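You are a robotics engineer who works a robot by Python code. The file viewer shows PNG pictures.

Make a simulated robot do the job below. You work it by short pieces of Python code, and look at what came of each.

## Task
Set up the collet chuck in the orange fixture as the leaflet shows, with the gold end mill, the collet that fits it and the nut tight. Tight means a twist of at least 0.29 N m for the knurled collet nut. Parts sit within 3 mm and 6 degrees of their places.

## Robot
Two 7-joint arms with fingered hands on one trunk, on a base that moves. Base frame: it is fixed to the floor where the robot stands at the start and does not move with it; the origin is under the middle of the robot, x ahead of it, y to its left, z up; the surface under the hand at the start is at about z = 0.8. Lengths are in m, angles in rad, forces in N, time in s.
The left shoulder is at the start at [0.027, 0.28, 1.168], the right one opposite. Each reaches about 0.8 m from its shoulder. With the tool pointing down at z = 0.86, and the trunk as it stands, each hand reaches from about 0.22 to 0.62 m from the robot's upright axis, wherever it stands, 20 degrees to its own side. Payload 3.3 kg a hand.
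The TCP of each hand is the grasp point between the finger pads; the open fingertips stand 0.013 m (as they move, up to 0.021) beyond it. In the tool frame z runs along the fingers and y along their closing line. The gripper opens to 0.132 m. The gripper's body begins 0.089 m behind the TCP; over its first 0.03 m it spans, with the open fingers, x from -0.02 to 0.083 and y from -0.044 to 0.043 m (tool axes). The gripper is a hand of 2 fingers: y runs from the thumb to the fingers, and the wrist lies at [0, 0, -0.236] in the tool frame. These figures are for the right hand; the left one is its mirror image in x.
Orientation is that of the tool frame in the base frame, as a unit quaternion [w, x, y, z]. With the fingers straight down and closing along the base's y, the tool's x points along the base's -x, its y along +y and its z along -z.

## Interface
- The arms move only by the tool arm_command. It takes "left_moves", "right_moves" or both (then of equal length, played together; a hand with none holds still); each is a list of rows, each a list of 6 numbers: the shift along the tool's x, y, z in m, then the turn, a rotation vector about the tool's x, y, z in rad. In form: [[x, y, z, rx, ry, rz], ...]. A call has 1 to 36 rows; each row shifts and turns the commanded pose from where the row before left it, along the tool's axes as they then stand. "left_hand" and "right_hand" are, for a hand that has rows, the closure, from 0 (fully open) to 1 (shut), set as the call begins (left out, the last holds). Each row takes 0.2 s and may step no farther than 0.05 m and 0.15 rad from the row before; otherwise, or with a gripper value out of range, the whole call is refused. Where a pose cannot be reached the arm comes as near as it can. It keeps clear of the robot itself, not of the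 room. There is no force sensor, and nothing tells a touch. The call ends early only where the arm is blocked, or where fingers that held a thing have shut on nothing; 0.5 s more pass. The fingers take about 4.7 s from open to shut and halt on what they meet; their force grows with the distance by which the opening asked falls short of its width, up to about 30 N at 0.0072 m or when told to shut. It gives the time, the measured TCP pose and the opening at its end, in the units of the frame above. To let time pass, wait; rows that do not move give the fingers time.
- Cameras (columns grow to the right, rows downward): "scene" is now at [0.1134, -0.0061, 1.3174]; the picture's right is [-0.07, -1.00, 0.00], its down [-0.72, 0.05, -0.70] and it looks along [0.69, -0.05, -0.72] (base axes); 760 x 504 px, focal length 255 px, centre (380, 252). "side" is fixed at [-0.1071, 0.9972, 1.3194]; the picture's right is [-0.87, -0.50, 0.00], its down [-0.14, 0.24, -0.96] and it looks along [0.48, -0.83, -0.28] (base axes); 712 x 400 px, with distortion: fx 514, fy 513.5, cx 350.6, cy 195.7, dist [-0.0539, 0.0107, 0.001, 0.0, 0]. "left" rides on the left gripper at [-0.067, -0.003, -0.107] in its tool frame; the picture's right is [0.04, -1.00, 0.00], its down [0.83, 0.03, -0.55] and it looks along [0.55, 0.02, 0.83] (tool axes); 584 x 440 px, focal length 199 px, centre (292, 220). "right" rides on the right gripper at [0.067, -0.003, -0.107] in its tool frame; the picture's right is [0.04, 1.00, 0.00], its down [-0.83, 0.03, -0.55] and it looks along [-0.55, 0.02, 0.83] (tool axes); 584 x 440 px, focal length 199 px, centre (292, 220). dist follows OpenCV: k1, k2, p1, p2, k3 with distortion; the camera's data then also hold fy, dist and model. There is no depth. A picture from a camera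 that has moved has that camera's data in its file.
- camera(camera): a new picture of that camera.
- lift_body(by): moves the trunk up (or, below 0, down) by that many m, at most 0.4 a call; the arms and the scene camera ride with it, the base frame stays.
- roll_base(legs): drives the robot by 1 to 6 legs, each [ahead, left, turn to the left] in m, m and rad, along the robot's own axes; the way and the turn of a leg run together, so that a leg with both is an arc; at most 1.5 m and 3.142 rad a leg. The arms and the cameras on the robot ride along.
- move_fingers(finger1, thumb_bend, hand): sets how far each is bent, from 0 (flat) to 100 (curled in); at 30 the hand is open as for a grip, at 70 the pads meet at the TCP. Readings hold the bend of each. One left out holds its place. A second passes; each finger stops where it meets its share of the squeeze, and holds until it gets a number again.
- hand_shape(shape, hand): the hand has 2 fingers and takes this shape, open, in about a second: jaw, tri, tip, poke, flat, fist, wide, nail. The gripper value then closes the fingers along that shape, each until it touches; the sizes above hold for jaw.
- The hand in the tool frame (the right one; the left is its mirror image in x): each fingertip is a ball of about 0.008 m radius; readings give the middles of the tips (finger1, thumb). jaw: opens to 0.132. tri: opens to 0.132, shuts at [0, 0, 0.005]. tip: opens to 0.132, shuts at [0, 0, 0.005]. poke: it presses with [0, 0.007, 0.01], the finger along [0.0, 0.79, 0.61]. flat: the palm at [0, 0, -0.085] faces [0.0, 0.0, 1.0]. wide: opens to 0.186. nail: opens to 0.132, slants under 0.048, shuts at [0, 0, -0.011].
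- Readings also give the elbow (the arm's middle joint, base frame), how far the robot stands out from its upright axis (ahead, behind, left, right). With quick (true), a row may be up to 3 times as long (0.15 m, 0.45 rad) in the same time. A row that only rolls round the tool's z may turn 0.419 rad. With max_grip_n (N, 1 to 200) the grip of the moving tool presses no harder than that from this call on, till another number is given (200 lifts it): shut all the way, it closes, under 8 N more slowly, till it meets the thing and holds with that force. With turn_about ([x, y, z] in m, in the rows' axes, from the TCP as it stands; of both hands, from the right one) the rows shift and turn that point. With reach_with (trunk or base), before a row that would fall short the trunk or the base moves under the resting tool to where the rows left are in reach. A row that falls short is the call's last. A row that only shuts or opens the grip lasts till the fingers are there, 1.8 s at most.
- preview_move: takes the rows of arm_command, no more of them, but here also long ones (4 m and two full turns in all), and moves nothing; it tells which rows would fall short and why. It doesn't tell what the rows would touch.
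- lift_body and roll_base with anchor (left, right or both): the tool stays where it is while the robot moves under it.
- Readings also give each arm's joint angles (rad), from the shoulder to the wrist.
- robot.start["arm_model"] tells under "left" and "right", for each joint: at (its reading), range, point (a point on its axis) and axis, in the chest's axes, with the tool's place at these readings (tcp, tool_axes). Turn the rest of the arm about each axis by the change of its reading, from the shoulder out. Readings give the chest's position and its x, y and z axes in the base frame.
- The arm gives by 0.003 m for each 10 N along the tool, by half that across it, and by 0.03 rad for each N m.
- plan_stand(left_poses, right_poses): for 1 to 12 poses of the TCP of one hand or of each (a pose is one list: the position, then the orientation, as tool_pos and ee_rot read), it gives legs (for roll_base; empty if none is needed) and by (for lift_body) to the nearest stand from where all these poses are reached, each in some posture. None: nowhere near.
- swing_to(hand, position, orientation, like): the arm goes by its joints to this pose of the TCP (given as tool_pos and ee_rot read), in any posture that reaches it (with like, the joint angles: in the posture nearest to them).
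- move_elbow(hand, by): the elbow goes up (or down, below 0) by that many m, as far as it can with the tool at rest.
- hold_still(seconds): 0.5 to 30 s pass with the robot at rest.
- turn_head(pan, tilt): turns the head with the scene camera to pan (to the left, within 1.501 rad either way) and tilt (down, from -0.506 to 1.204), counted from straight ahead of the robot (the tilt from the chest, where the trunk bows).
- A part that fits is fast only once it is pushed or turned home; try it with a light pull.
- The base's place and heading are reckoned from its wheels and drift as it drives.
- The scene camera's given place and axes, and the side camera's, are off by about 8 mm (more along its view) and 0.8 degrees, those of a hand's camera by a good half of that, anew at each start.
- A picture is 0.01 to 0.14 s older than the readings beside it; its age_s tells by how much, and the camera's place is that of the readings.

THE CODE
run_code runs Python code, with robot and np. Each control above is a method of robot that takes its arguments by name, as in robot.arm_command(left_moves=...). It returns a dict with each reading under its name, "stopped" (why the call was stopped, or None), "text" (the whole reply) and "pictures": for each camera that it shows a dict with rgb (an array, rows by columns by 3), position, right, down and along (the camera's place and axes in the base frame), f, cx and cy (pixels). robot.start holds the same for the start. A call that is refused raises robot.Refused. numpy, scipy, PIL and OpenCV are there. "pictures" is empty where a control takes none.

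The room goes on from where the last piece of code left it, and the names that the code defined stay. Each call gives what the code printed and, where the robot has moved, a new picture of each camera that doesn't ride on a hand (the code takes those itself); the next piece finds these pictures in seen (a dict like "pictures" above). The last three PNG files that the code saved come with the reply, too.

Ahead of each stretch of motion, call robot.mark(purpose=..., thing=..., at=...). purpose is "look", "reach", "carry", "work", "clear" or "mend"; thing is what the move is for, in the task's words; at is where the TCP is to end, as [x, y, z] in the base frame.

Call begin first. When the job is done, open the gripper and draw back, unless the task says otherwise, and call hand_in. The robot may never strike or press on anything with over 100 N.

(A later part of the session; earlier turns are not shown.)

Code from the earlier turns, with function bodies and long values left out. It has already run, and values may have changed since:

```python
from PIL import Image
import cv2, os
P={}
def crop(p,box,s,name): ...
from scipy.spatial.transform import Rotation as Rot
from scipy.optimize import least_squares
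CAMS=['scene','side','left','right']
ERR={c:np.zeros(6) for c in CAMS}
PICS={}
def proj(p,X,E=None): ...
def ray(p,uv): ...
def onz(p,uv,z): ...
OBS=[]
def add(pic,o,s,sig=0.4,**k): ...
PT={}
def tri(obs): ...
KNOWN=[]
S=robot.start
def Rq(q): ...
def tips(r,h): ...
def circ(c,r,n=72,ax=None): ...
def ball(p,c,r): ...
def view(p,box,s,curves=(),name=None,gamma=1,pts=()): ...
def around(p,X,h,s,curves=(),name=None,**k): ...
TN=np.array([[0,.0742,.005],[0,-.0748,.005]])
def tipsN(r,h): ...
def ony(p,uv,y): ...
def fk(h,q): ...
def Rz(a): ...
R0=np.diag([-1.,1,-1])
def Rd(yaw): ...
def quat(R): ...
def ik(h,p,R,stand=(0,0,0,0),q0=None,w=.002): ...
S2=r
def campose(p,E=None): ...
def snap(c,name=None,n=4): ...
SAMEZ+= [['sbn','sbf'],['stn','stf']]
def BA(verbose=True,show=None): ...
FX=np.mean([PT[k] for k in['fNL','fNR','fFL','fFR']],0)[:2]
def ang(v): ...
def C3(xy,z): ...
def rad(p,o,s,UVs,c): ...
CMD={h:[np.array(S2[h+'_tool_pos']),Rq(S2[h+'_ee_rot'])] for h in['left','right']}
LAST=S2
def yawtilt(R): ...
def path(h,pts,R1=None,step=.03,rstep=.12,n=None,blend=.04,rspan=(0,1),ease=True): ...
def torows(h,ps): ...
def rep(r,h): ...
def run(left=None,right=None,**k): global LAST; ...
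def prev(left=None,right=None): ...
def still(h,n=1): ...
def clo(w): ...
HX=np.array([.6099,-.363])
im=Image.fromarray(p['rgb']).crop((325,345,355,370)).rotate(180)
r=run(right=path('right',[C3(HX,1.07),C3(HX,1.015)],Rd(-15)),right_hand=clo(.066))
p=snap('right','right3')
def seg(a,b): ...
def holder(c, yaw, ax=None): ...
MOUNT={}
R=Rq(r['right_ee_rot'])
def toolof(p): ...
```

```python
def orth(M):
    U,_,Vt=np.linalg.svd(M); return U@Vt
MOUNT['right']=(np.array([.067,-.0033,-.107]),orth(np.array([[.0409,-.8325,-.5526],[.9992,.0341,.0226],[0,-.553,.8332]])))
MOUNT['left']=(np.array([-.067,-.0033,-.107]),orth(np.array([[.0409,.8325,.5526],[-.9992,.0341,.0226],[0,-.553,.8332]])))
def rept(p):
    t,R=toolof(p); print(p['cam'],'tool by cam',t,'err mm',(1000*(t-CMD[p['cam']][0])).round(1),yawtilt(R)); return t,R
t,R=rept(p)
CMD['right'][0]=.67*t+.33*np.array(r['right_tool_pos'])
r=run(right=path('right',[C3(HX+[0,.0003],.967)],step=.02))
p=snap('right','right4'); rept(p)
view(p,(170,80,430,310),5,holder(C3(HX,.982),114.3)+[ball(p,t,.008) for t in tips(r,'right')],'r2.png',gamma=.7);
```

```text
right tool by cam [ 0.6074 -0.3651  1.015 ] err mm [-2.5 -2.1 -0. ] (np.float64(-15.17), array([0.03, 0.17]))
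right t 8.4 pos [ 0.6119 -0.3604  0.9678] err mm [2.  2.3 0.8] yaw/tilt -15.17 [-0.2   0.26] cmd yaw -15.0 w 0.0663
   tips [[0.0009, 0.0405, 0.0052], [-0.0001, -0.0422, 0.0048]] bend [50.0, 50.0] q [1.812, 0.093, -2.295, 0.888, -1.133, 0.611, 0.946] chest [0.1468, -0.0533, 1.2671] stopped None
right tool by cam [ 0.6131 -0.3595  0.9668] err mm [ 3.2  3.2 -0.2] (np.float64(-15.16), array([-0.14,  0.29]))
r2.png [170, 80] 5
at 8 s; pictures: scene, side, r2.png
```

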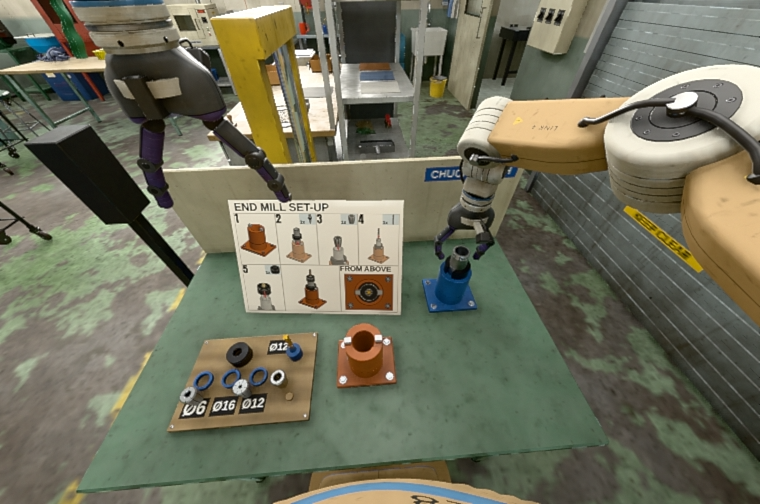

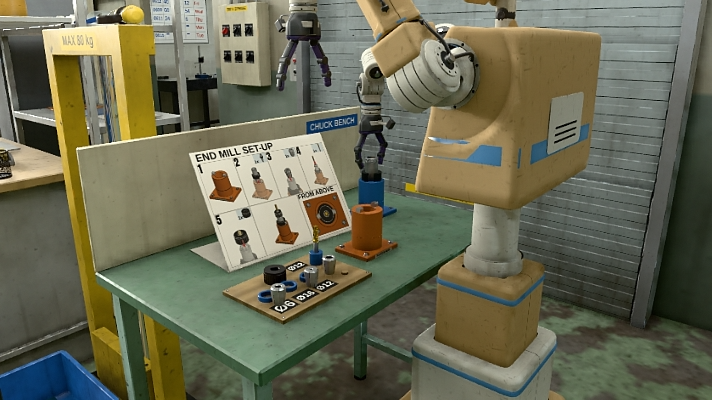

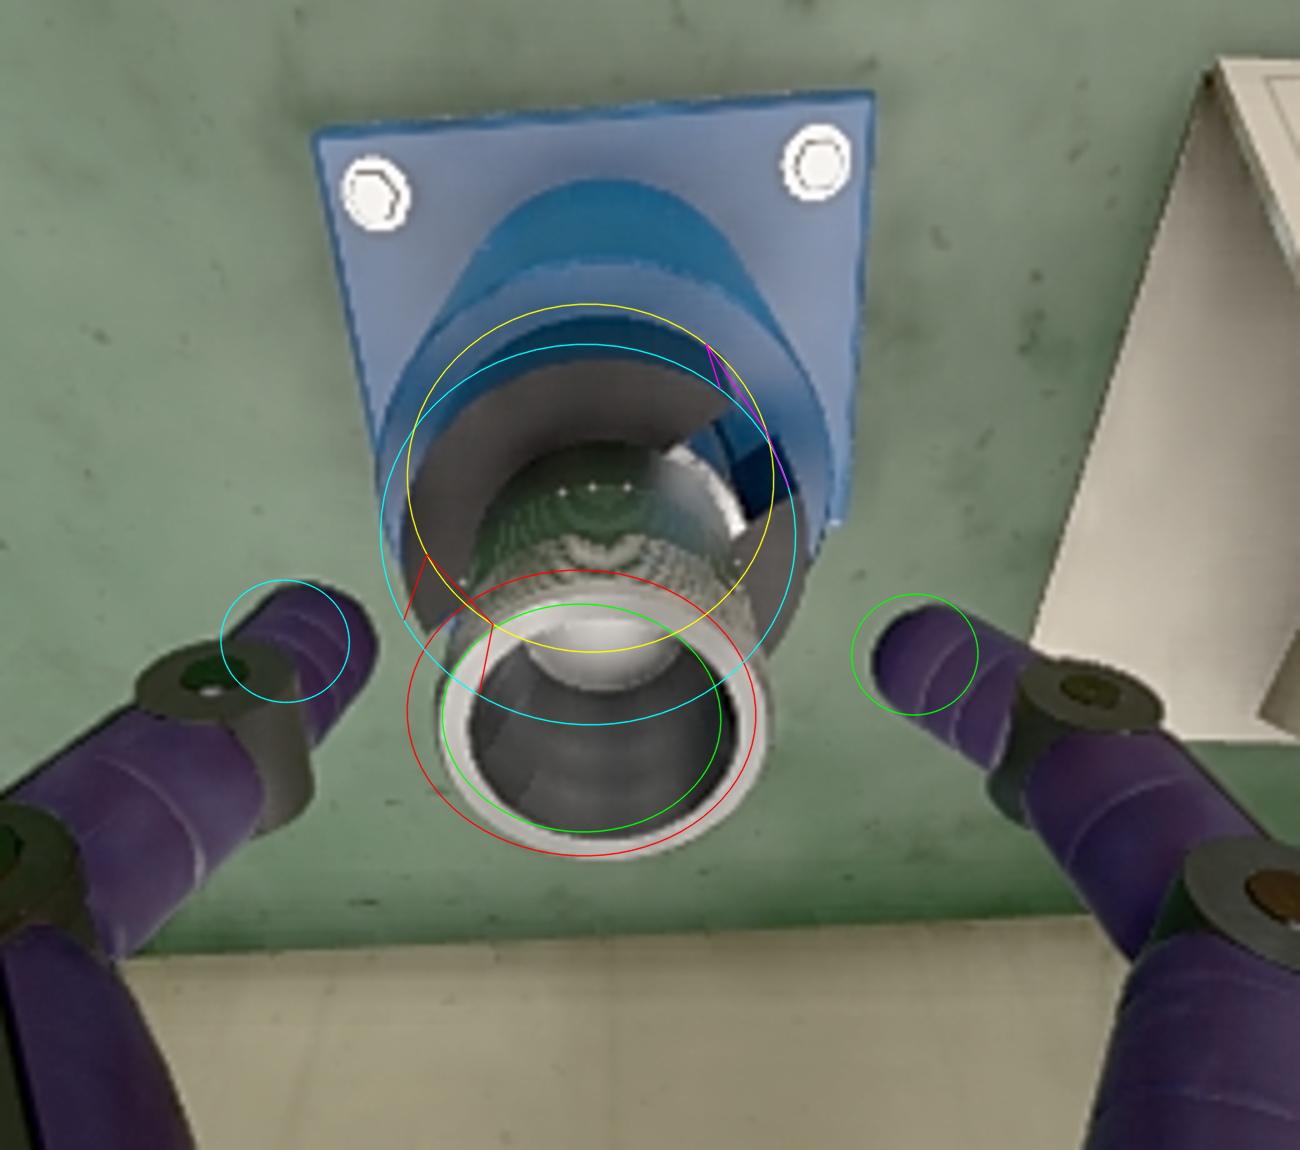

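```python
print(r['robot x, y, heading'])
add('right3',(221,96),8,uNR=(272,158),uNL=(874,116),htop=(604,783))
add('right4',(170,80),5,uNR=(376,193),uNL=(816,162),htop=(603,731))
add('right3',(0,0),2,.8,fFR=(917,18))
for h in['left','right']:
    t,M=MOUNT[h]; PICS['T'+h]=dict(cam=h,name=None,position=t,R=M,f=199.1,cx=292.,cy=220.)
KNOWN[:]=[(k[0],k[1],k[2],1.0) for k in KNOWN if k[0] in('scene0','side0')]+[('T'+k[0][:-1],TN[i%2],k[2],1.5) for i,k in enumerate(KNOWN) if k[0] in('left0','right0')]
KNOWN+=[('Tright',np.array([0,.0407,.005]),np.array([357,212.8]),.8),('Tright',np.array([0,-.0417,.005]),np.array([232.8,208.2]),.8)]
import inspect
PSIG=np.array([.0014,.0014,.0007])
def BA(verbose=True,show=None):
    names=sorted(set(o[1] for o in OBS)); pics=sorted(set(o[0] for o in OBS))
    keys=CAMS+['p_'+k for k in pics if PICS[k]['cam']!='side']; n0=6*len(keys)+3
    X0=[PT[n] if n in PT else tri([(o[0],o[2]) for o in OBS if o[1]==n]) for n in names]
    x0=np.r_[np.concatenate([ERR.get(c,np.zeros(6)) for c in keys]),ERR['G'],np.concatenate(X0)]
    ix={n:i for i,n in enumerate(names)}
    grp=[(k,[ix[o[1]] for o in OBS if o[0]==k],np.array([o[2] for o in OBS if o[0]==k]),np.array([[o[3]] for o in OBS if o[0]==k])) for k in pics]
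    def un(x):
        E={c:x[6*i:6*i+6] for i,c in enumerate(keys)}; E['G']=x[n0-3:n0]; return E,x[n0:].reshape(-1,3)
    def f(x):
        E,X=un(x); r=[]
        for k,ii,uv,s in grp: r.append(((proj(PICS[k],X[ii],E)-uv)/s).ravel())
        for pic,Xk,uv,s in KNOWN: r.append((proj(PICS[pic],Xk,E)-uv)/s)
        for c in keys:
            if c[:2]=='p_': r+= [PICS[c[2:]]['R']@E[c][:3]/PSIG,E[c][3:]/.0015]
            else: r.append(E[c]/((1 if c in('scene','side') else .6)*np.array([.005,.005,.008,.009,.009,.009])))
        r.append(E['G']/.005)
        for g in SAMEZ:
            zs=X[[ix[n] for n in g],2]; r.append((zs-zs.mean())/.0003)
        for a,b in SAMEXY: r.append((X[[ix[n] for n in a],:2].mean(0)-X[[ix[n] for n in b],:2].mean(0))/.0003)
        return np.concatenate(r)
    s=least_squares(f,x0,x_scale=.01,loss='soft_l1',f_scale=2,max_nfev=15)
    E,X=un(s.x); ERR.update(E); PT.update(dict(zip(names,X)))
    SE,SX=un(np.sqrt(np.diag(np.linalg.inv(s.jac.T@s.jac))))
    if verbose:
        for c in CAMS+['G']: print(c,E[c],SE[c])
        for c in keys[4:]: print(c,(1000*PICS[c[2:]]['R']@E[c][:3]).round(1),end='; ')
        print()
        for n in (show or names): print(n,PT[n],SX[ix[n]])
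        for pic,n,uv,sg in OBS:
            e=proj(PICS[pic],PT[n])-uv
            if np.linalg.norm(e)>.7: print('res',pic,n,e)
        for pic,Xk,uv,sg in KNOWN:
            if pic[0]=='T': print('known',pic,proj(PICS[pic],Xk)-uv)
SAMEXY=[(['fNL','fNR','fFL','fFR'],['kL','kR']),(['uFL','uNR'],['htop'])]
BA(show=['htop','hole','kL','kR','c12','mill','nut'])
def truetool(p):
    t,R=toolof(p); e=ERR.get('p_'+str(p['name']),np.zeros(6)); Rc=p['R']@cv2.Rodrigues(e[3:])[0]; R=Rc@MOUNT[p['cam']][1].T
    return p['position']+p['R']@e[:3]-R@MOUNT[p['cam']][0],R
for k in['right2','right3','right4']:
    t,R=truetool(PICS[k]); print(k,t,R.T@(PT['htop']-t))
```

```text
[0.1364, -0.0488, -0.167]
scene [ 0.0052 -0.0052  0.0061 -0.0087 -0.0104  0.0032] [0.0016 0.0016 0.0012 0.0028 0.0024 0.0021]
side [-0.0007  0.0024 -0.0053 -0.0043 -0.0012 -0.0053] [0.0029 0.0027 0.0041 0.0022 0.0024 0.0028]
left [ 0.0041 -0.0053 -0.004   0.0069 -0.0042  0.0007] [0.0008 0.0008 0.0009 0.0028 0.0025 0.0023]
right [-0.0016 -0.0006 -0.0024 -0.0061 -0.0029  0.0007] [0.0004 0.0004 0.0007 0.0022 0.0019 0.0019]
G [-0.0006  0.0002 -0.    ] [0.0011 0.0012 0.0015]
p_left0 [-0.5 -0.1  0.2]; p_left2 [ 0.1 -0.5 -0.2]; p_right0 [-0.1  0.2 -0.2]; p_right2 [ 0.6  0.7 -0.1]; p_right3 [0.8 0.8 0.1]; p_right4 [-0.9 -1.1  0.2]; p_scene0 [ 0.6 -0.3  0.1]; p_scene2 [-0.3 -0.1 -0. ]; 
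htop [ 0.6103 -0.3637  0.9814] [0.0011 0.0009 0.0011]
hole [ 0.4814 -0.0989  0.9119] [0.0008 0.0007 0.0012]
kL [ 0.4866 -0.0684  0.922 ] [0.0008 0.0006 0.001 ]
kR [ 0.4767 -0.1295  0.9221] [0.0008 0.0007 0.001 ]
c12 [0.4857 0.2662 0.8478] [0.0012 0.0011 0.0012]
mill [0.5331 0.0598 0.9032] [0.0009 0.0007 0.0011]
nut [0.5587 0.1853 0.8377] [0.0011 0.001  0.0013]
known Tleft [-0.208  -1.2437]
known Tleft [0.3825 0.2482]
known Tright [ 0.9904 -0.4401]
known Tright [-0.637  -0.2225]
known Tright [-0.5139 -0.1557]
known Tright [0.1922 0.2126]
right2 [ 0.5034 -0.2422  1.1919] [-0.1267 -0.1016  0.21  ]
right3 [ 0.6082 -0.3642  1.0151] [-0.0019  0.001   0.0337]
right4 [ 0.6121 -0.3606  0.967 ] [ 0.001  -0.0034 -0.0145]
at 8 s; pictures: none, as the robot has not moved
```

```python
CMD['right'][0]=np.array([.6122,-.3606,.967])
HX=np.array([.6104,-.3633])
r=run(right=path('right',[C3(HX,.967)],n=1)*7,right_hand=1.0)
p=snap('right','right5'); rept(p)
view(p,(170,80,430,310),5,[],'r2.png',gamma=.7);
```

```text
right t 10.3 pos [ 0.6093 -0.3647  0.9656] err mm [-1.1 -1.4 -1.4] yaw/tilt -15.17 [-0.08  0.24] cmd yaw -15.0 w 0.0333
   tips [[0.0, 0.0245, 0.0047], [0.0001, -0.0233, 0.0042]] bend [60.0, 60.0] q [1.812, 0.108, -2.288, 0.906, -1.133, 0.597, 0.946] chest [0.1469, -0.0536, 1.2671] stopped None
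right tool by cam [ 0.6107 -0.3643  0.967 ] err mm [ 0.3 -1.  -0. ] (np.float64(-15.25), array([-0.08,  0.17]))
r2.png [170, 80] 5
at 10 s; pictures: scene, side, r2.png
```

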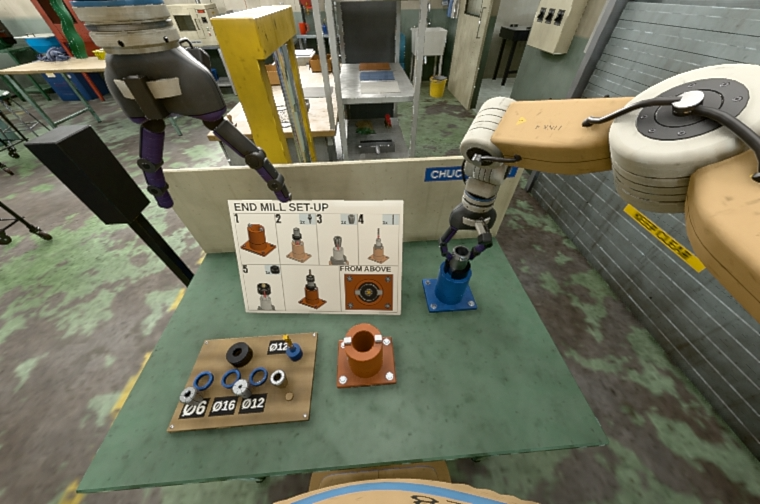

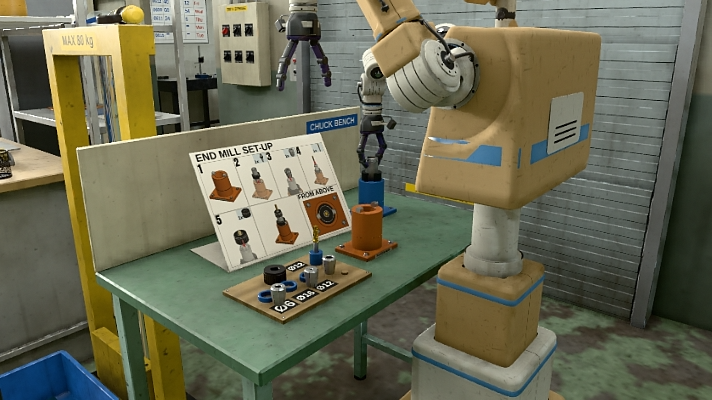

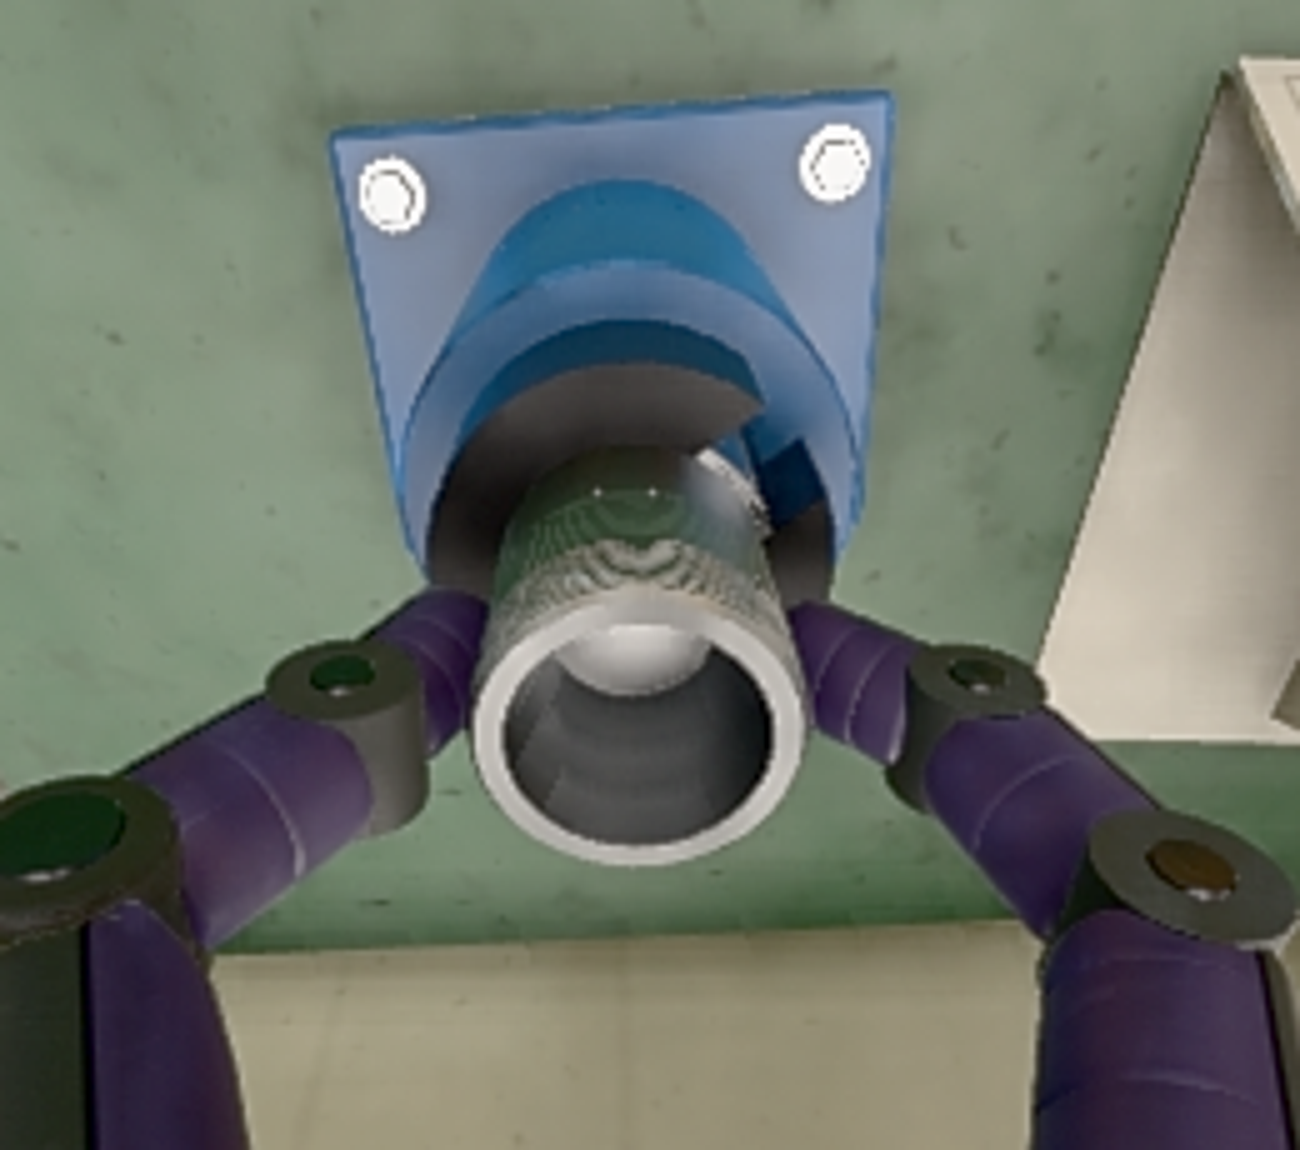

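```python
add('right5',(170,80),5,uNR=(392,194),uNL=(835,162))
robot.mark(purpose='carry',thing='collet chuck to the orange fixture',at=list(C3(FX,.967)))
r=run(right=path('right',[C3(HX,1.092)],step=.016))
p=snap('right','right6'); rept(p)
view(p,(170,80,430,310),5,[],'r2.png',gamma=.7)
s=snap('side'); view(s,(335,90,410,225),8,name='a.png',gamma=.8);
```

```text
right t 13.3 pos [ 0.6089 -0.362   1.0919] err mm [-1.5  1.3 -0.1] yaw/tilt -15.06 [-0.08  0.24] cmd yaw -15.0 w 0.0329
   tips [[0.0, 0.0245, 0.0047], [0.0001, -0.0233, 0.0042]] bend [60.0, 60.0] q [2.063, 0.023, -2.391, 0.822, -1.318, 0.887, 0.806] chest [0.1472, -0.0533, 1.2678] stopped None
right tool by cam [ 0.6082 -0.3614  1.0917] err mm [-2.2  1.9 -0.3] (np.float64(-15.12), array([-0.17,  0.26]))
r2.png [170, 80] 5
a.png [335, 90] 8
at 13 s; pictures: scene, side, r2.png, a.png
```

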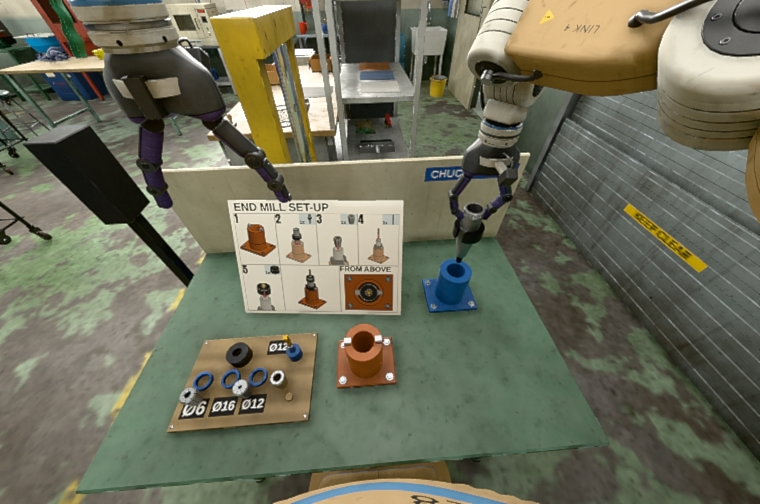

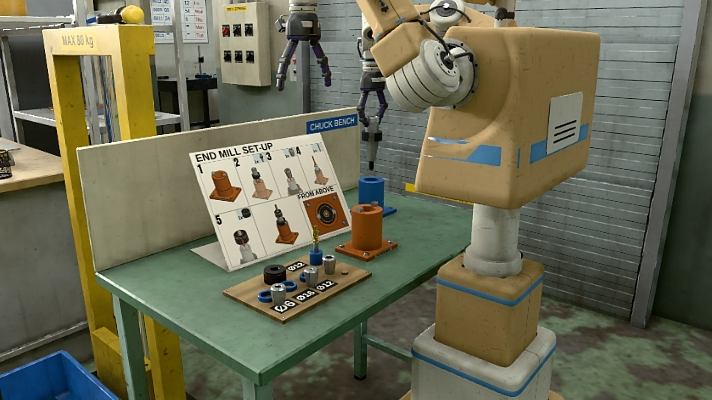

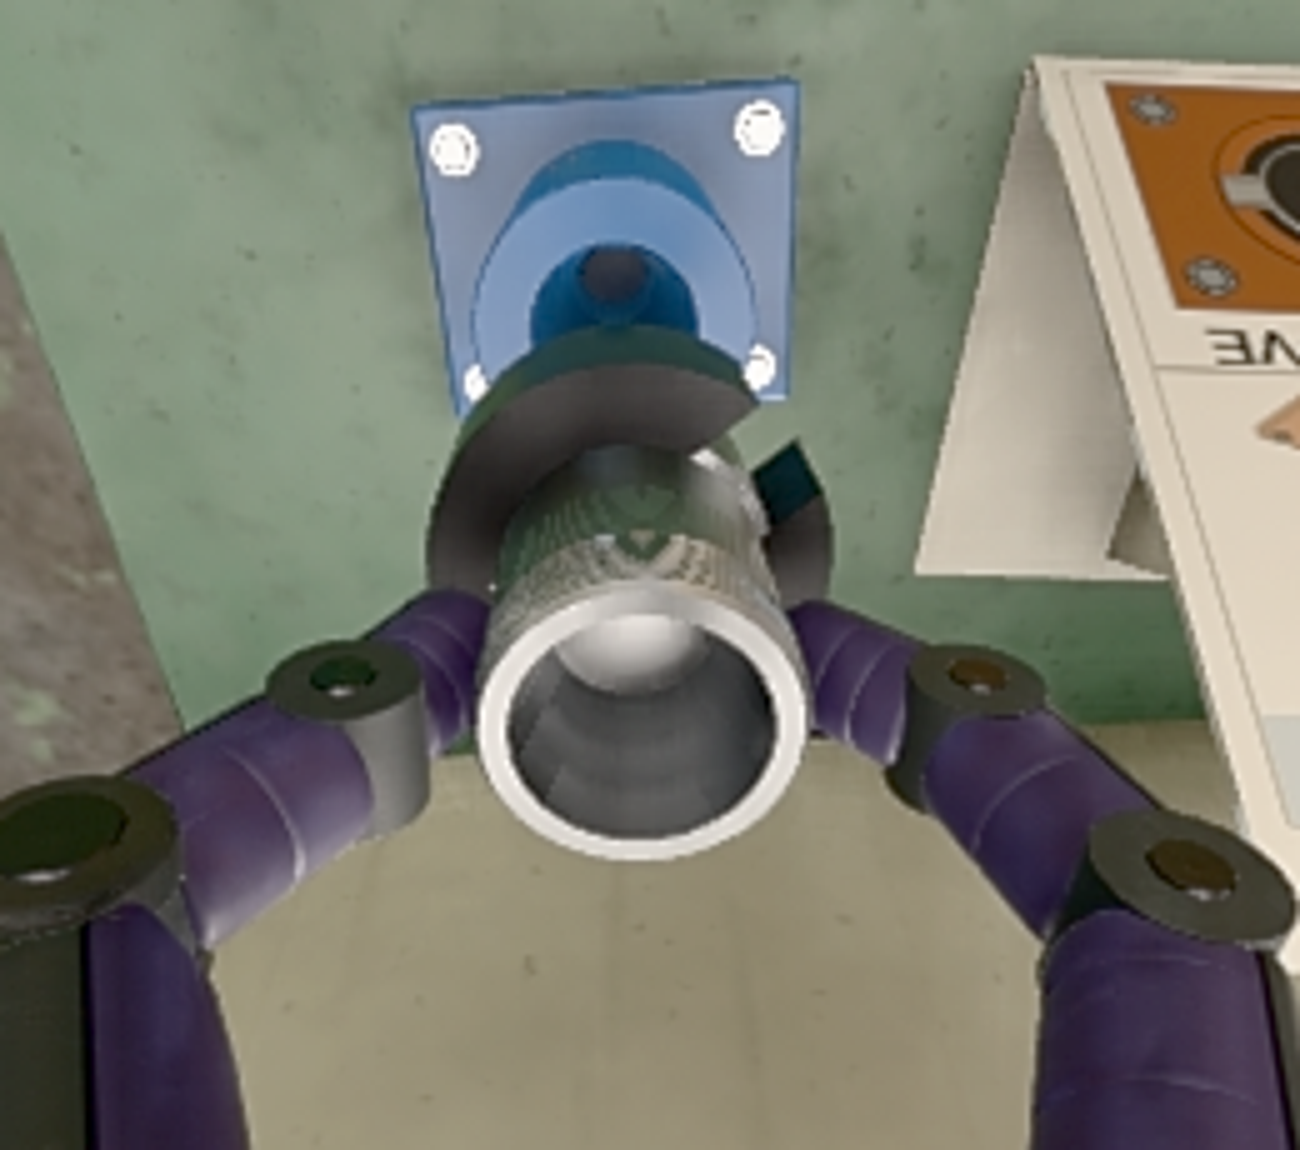

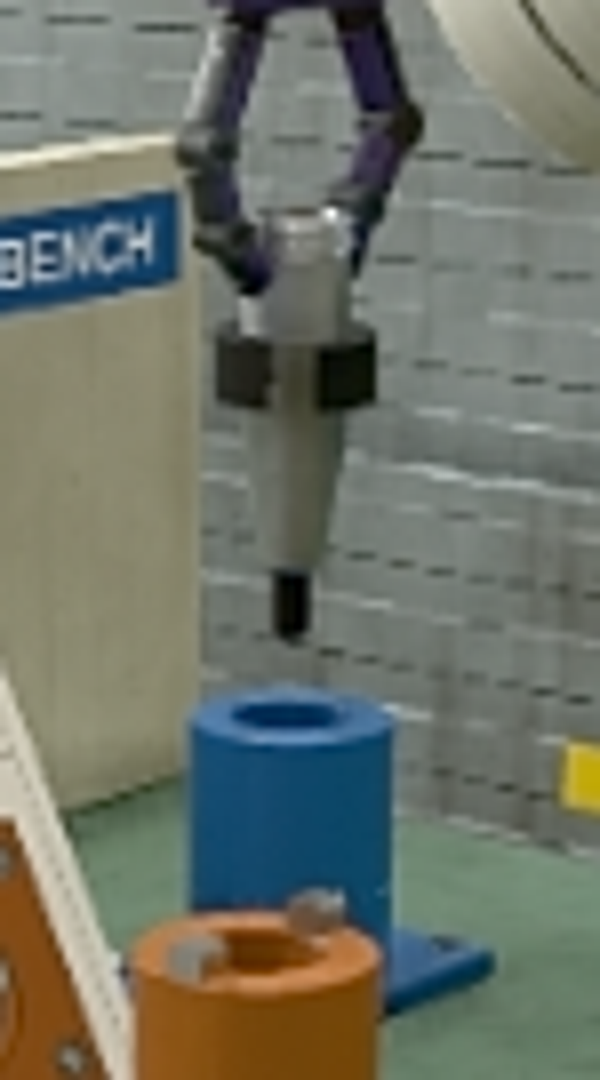

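```python
add('right6',(170,80),5,uNR=(454,150),uNL=(759,127))
FX=((PT['kL']+PT['kR'])/2)[:2]
t,R=truetool(PICS['left2']); CMD['left']=[t,Rd(yawtilt(R)[0])]; print(t,yawtilt(R))
n=18
pr=path('right',[C3(FX,1.096),C3(FX,1.072)],Rd(-48.7),n=n,blend=.012)
pl=path('left',[C3(PT['c12'],1.0),C3(PT['c12'],.885)],Rd(-10),n=n,blend=.08)
prev(pl,pr)
r=run(pl,pr,left_hand=clo(.056))
p=snap('right','right7'); rept(p)
view(p,(170,80,430,310),5,[],'r2.png',gamma=.7)
s=snap('side'); sc=snap('scene','scene7')
ax=[seg(C3(FX,.912),C3(FX,1.09))]
Image.fromarray(np.hstack([around(s,C3(FX,.99),60,7,ax,gamma=.8),around(sc,C3(FX,.99),60,7,ax,gamma=.8)])).save('a.png')
q=snap('left','left7'); rept(q); view(q,(0,0,584,440),2.5,name='l.png');
```

```text
[0.5652 0.0474 1.2337] (np.float64(-9.74), array([-0.17,  0.03]))
every row is in reach
left fingertips at the last pose, as now bent (base frame): [[0.496, 0.34, 0.88], [0.47, 0.193, 0.88]]
right fingertips at the last pose, as now bent (base frame): [[0.499, -0.082, 1.068], [0.462, -0.115, 1.069]]
left t 18.0 pos [0.4856 0.2669 0.8878] err mm [-0.1  0.7  2.8] yaw/tilt -10.1 [ 0.11 -0.01] cmd yaw -10.0 w 0.0552
   tips [[0.0004, 0.0362, 0.0045], [-0.0004, -0.0358, 0.0051]] bend [53.0, 53.0] q [1.761, 1.051, -2.173, 2.143, -1.143, -0.162, -2.121] chest [0.1459, -0.0499, 1.2679] stopped None
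right t 18.0 pos [ 0.48   -0.0996  1.0761] err mm [-1.6 -0.7  4.1] yaw/tilt -48.57 [-0.07  0.41] cmd yaw -48.7 w 0.0329
   tips [[0.0, 0.0245, 0.0047], [0.0001, -0.0233, 0.0042]] bend [60.0, 60.0] q [2.136, -0.216, -1.834, 1.435, -1.246, 0.583, 2.356] chest [0.1459, -0.0499, 1.2679] stopped None
right tool by cam [ 0.4815 -0.1003  1.0755] err mm [-0.2 -1.3  3.5] (np.float64(-48.63), array([-0.05,  0.39]))
r2.png [170, 80] 5
side [307. 119.] 7
scene [302. 262.] 7
left tool by cam [0.4849 0.2663 0.8879] err mm [-0.8  0.1  2.9] (np.float64(-10.15), array([-0.04,  0.  ]))
l.png [0, 0] 2.5
at 18 s; pictures: scene, side, r2.png, a.png, l.png
```

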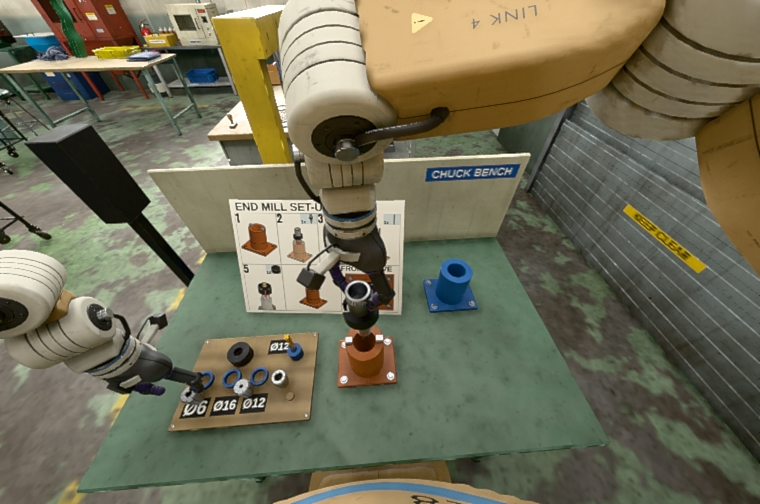

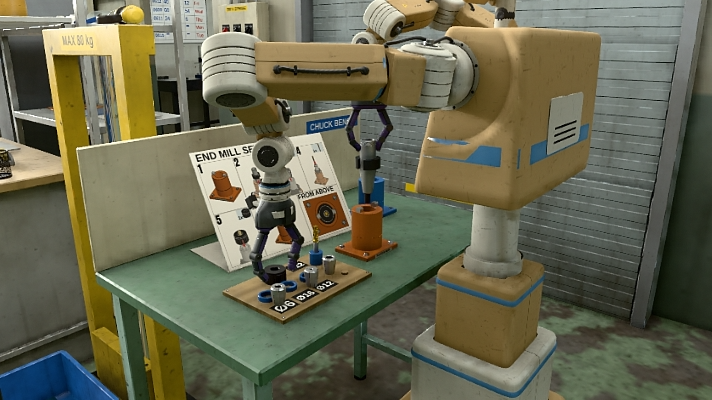

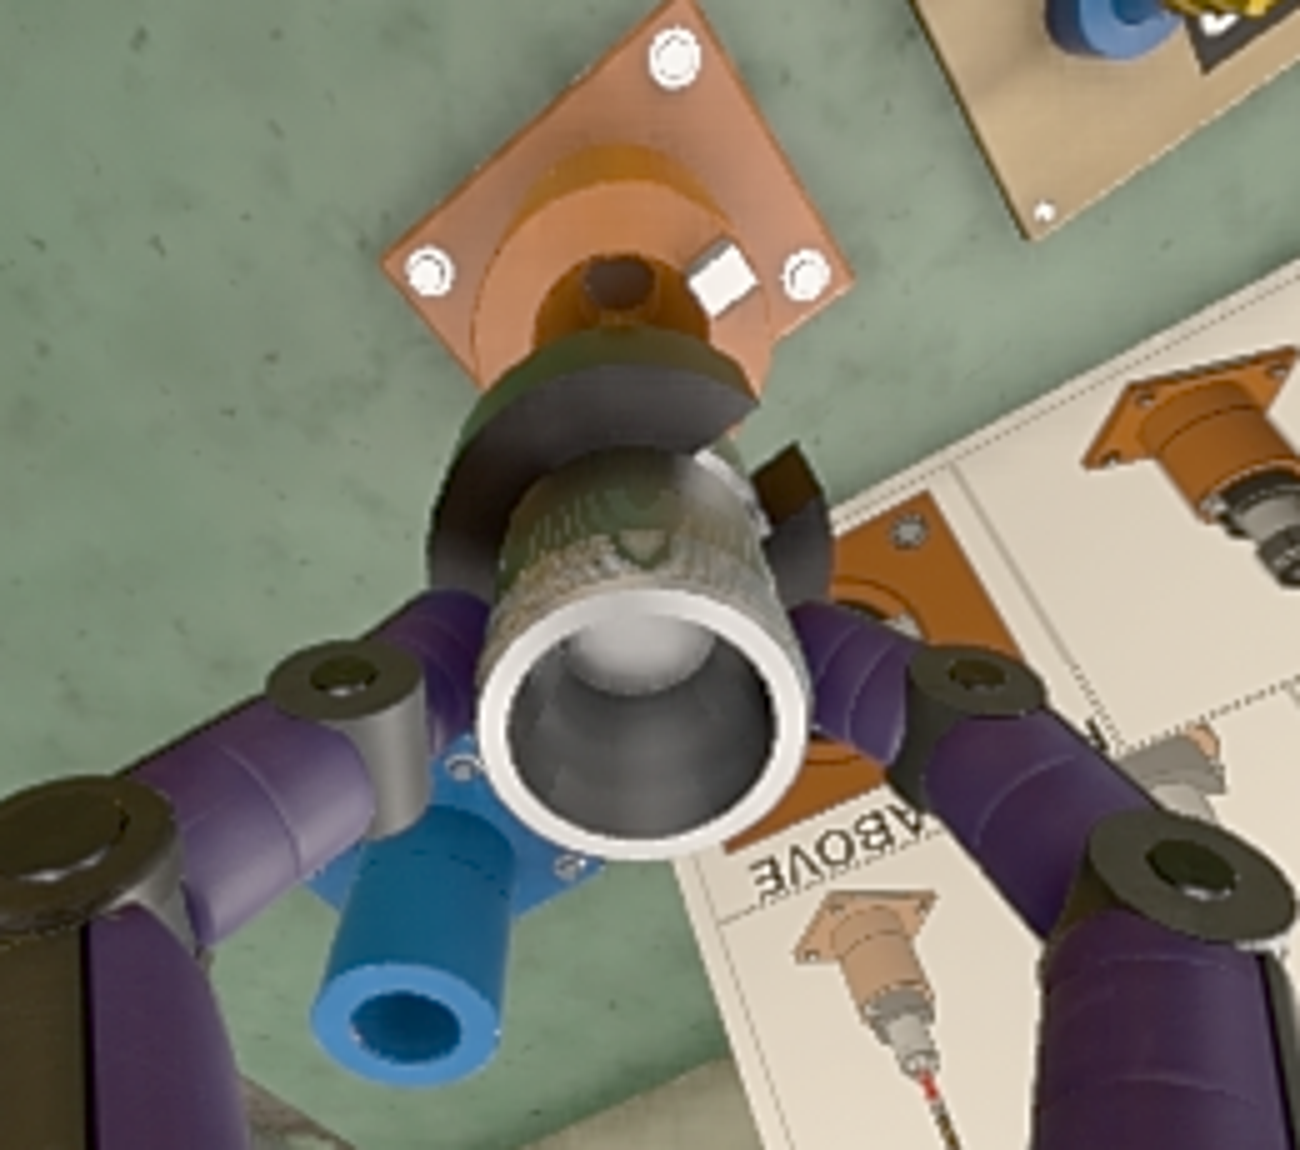

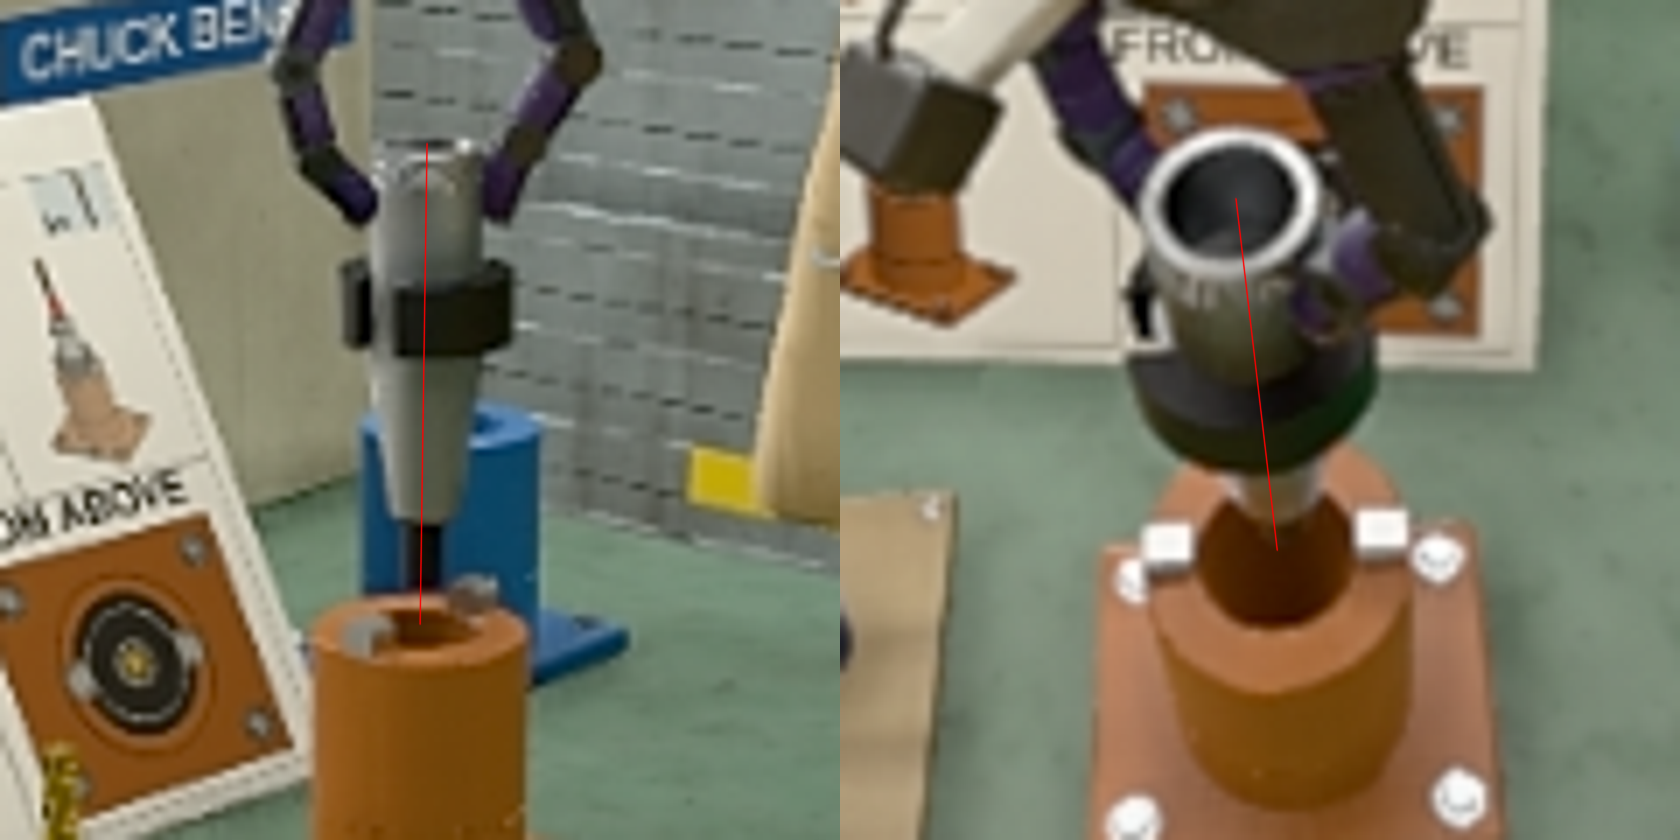

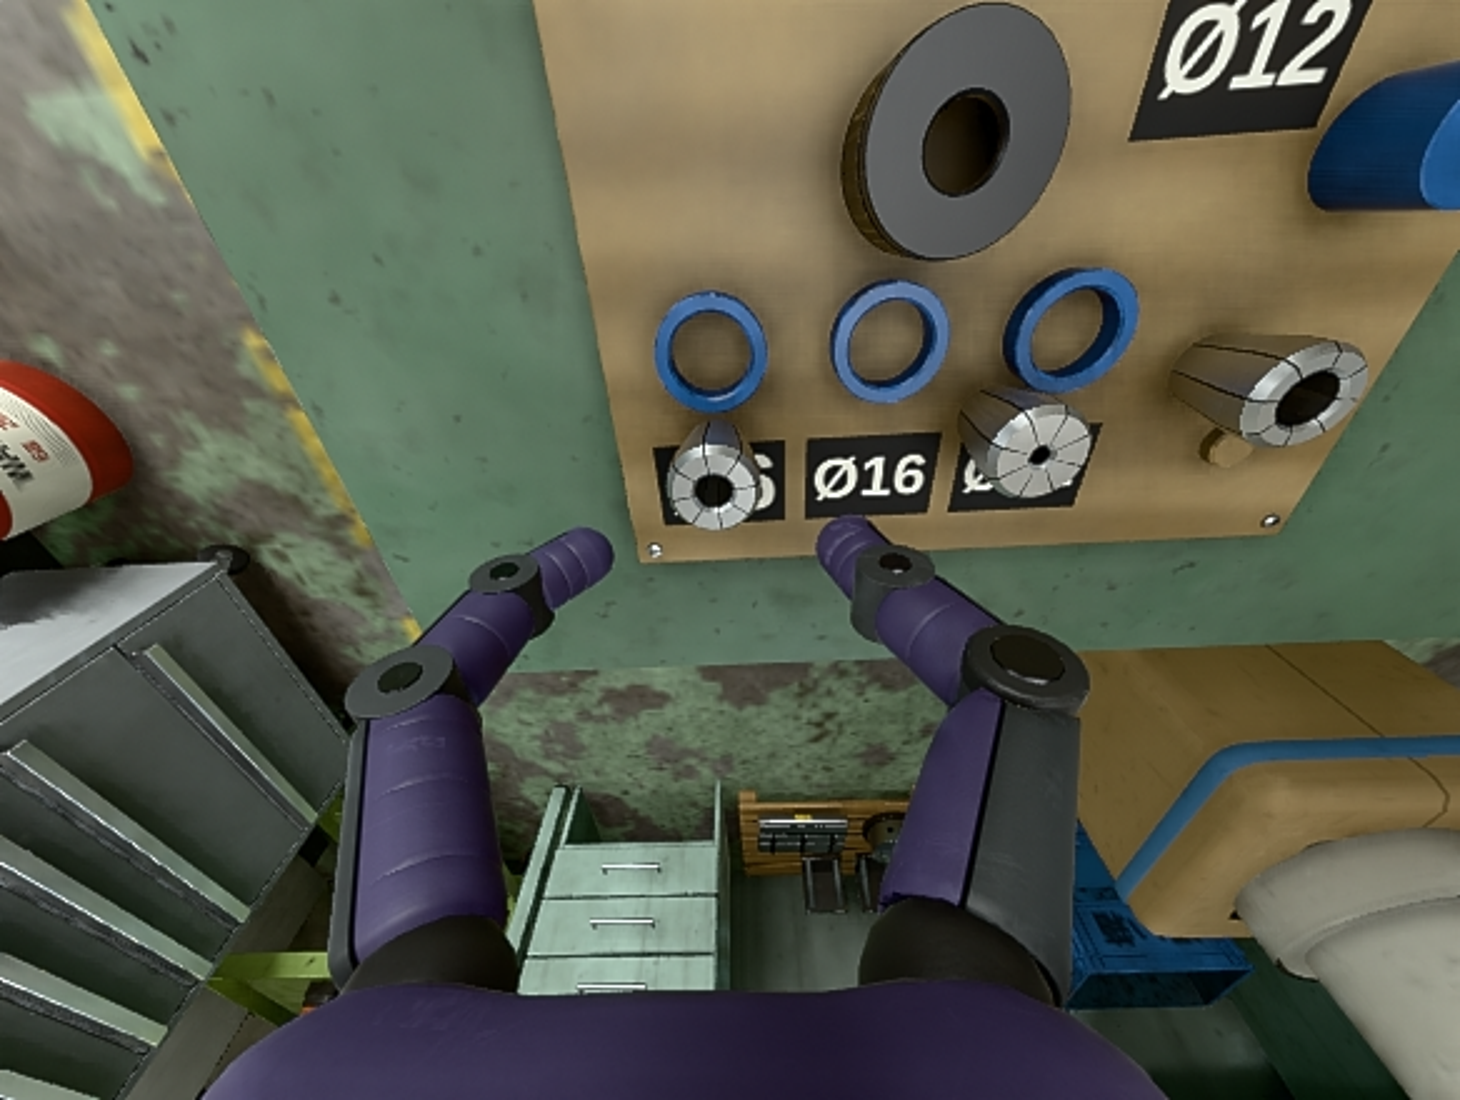

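```python
add('right7',(170,80),5,fNR=(429,272),fNL=(674,59),fFL=(805,275),kL=(722,283),bFR=(1044,212))
r=run(right=path('right',[C3(FX,.980)],step=.018))
p=snap('right','right8'); rept(p)
view(p,(210,70,390,260),7,[],'r2.png',gamma=.7)
s=snap('side'); sc=snap('scene','scene8')
Image.fromarray(np.hstack([around(s,C3(FX,.95),35,12,[],gamma=.7),around(sc,C3(FX,.95),35,12,[],gamma=.7)])).save('a.png')
```

```text
right t 19.9 pos [ 0.4791 -0.0983  0.9801] err mm [-2.5  0.6  0.1] yaw/tilt -48.57 [-0.06  0.15] cmd yaw -48.7 w 0.0328
   tips [[0.0, 0.0245, 0.0047], [0.0002, -0.0233, 0.0035]] bend [60.0, 60.0] q [1.932, -0.248, -1.96, 1.468, -1.121, 0.382, 2.419] chest [0.146, -0.0497, 1.2678] stopped None
right tool by cam [ 0.4798 -0.0994  0.9803] err mm [-1.9 -0.4  0.3] (np.float64(-48.64), array([-0.15,  0.33]))
r2.png [210, 70] 7
side [332. 159.] 12
scene [329. 297.] 12
at 20 s; pictures: scene, side, r2.png, a.png
```

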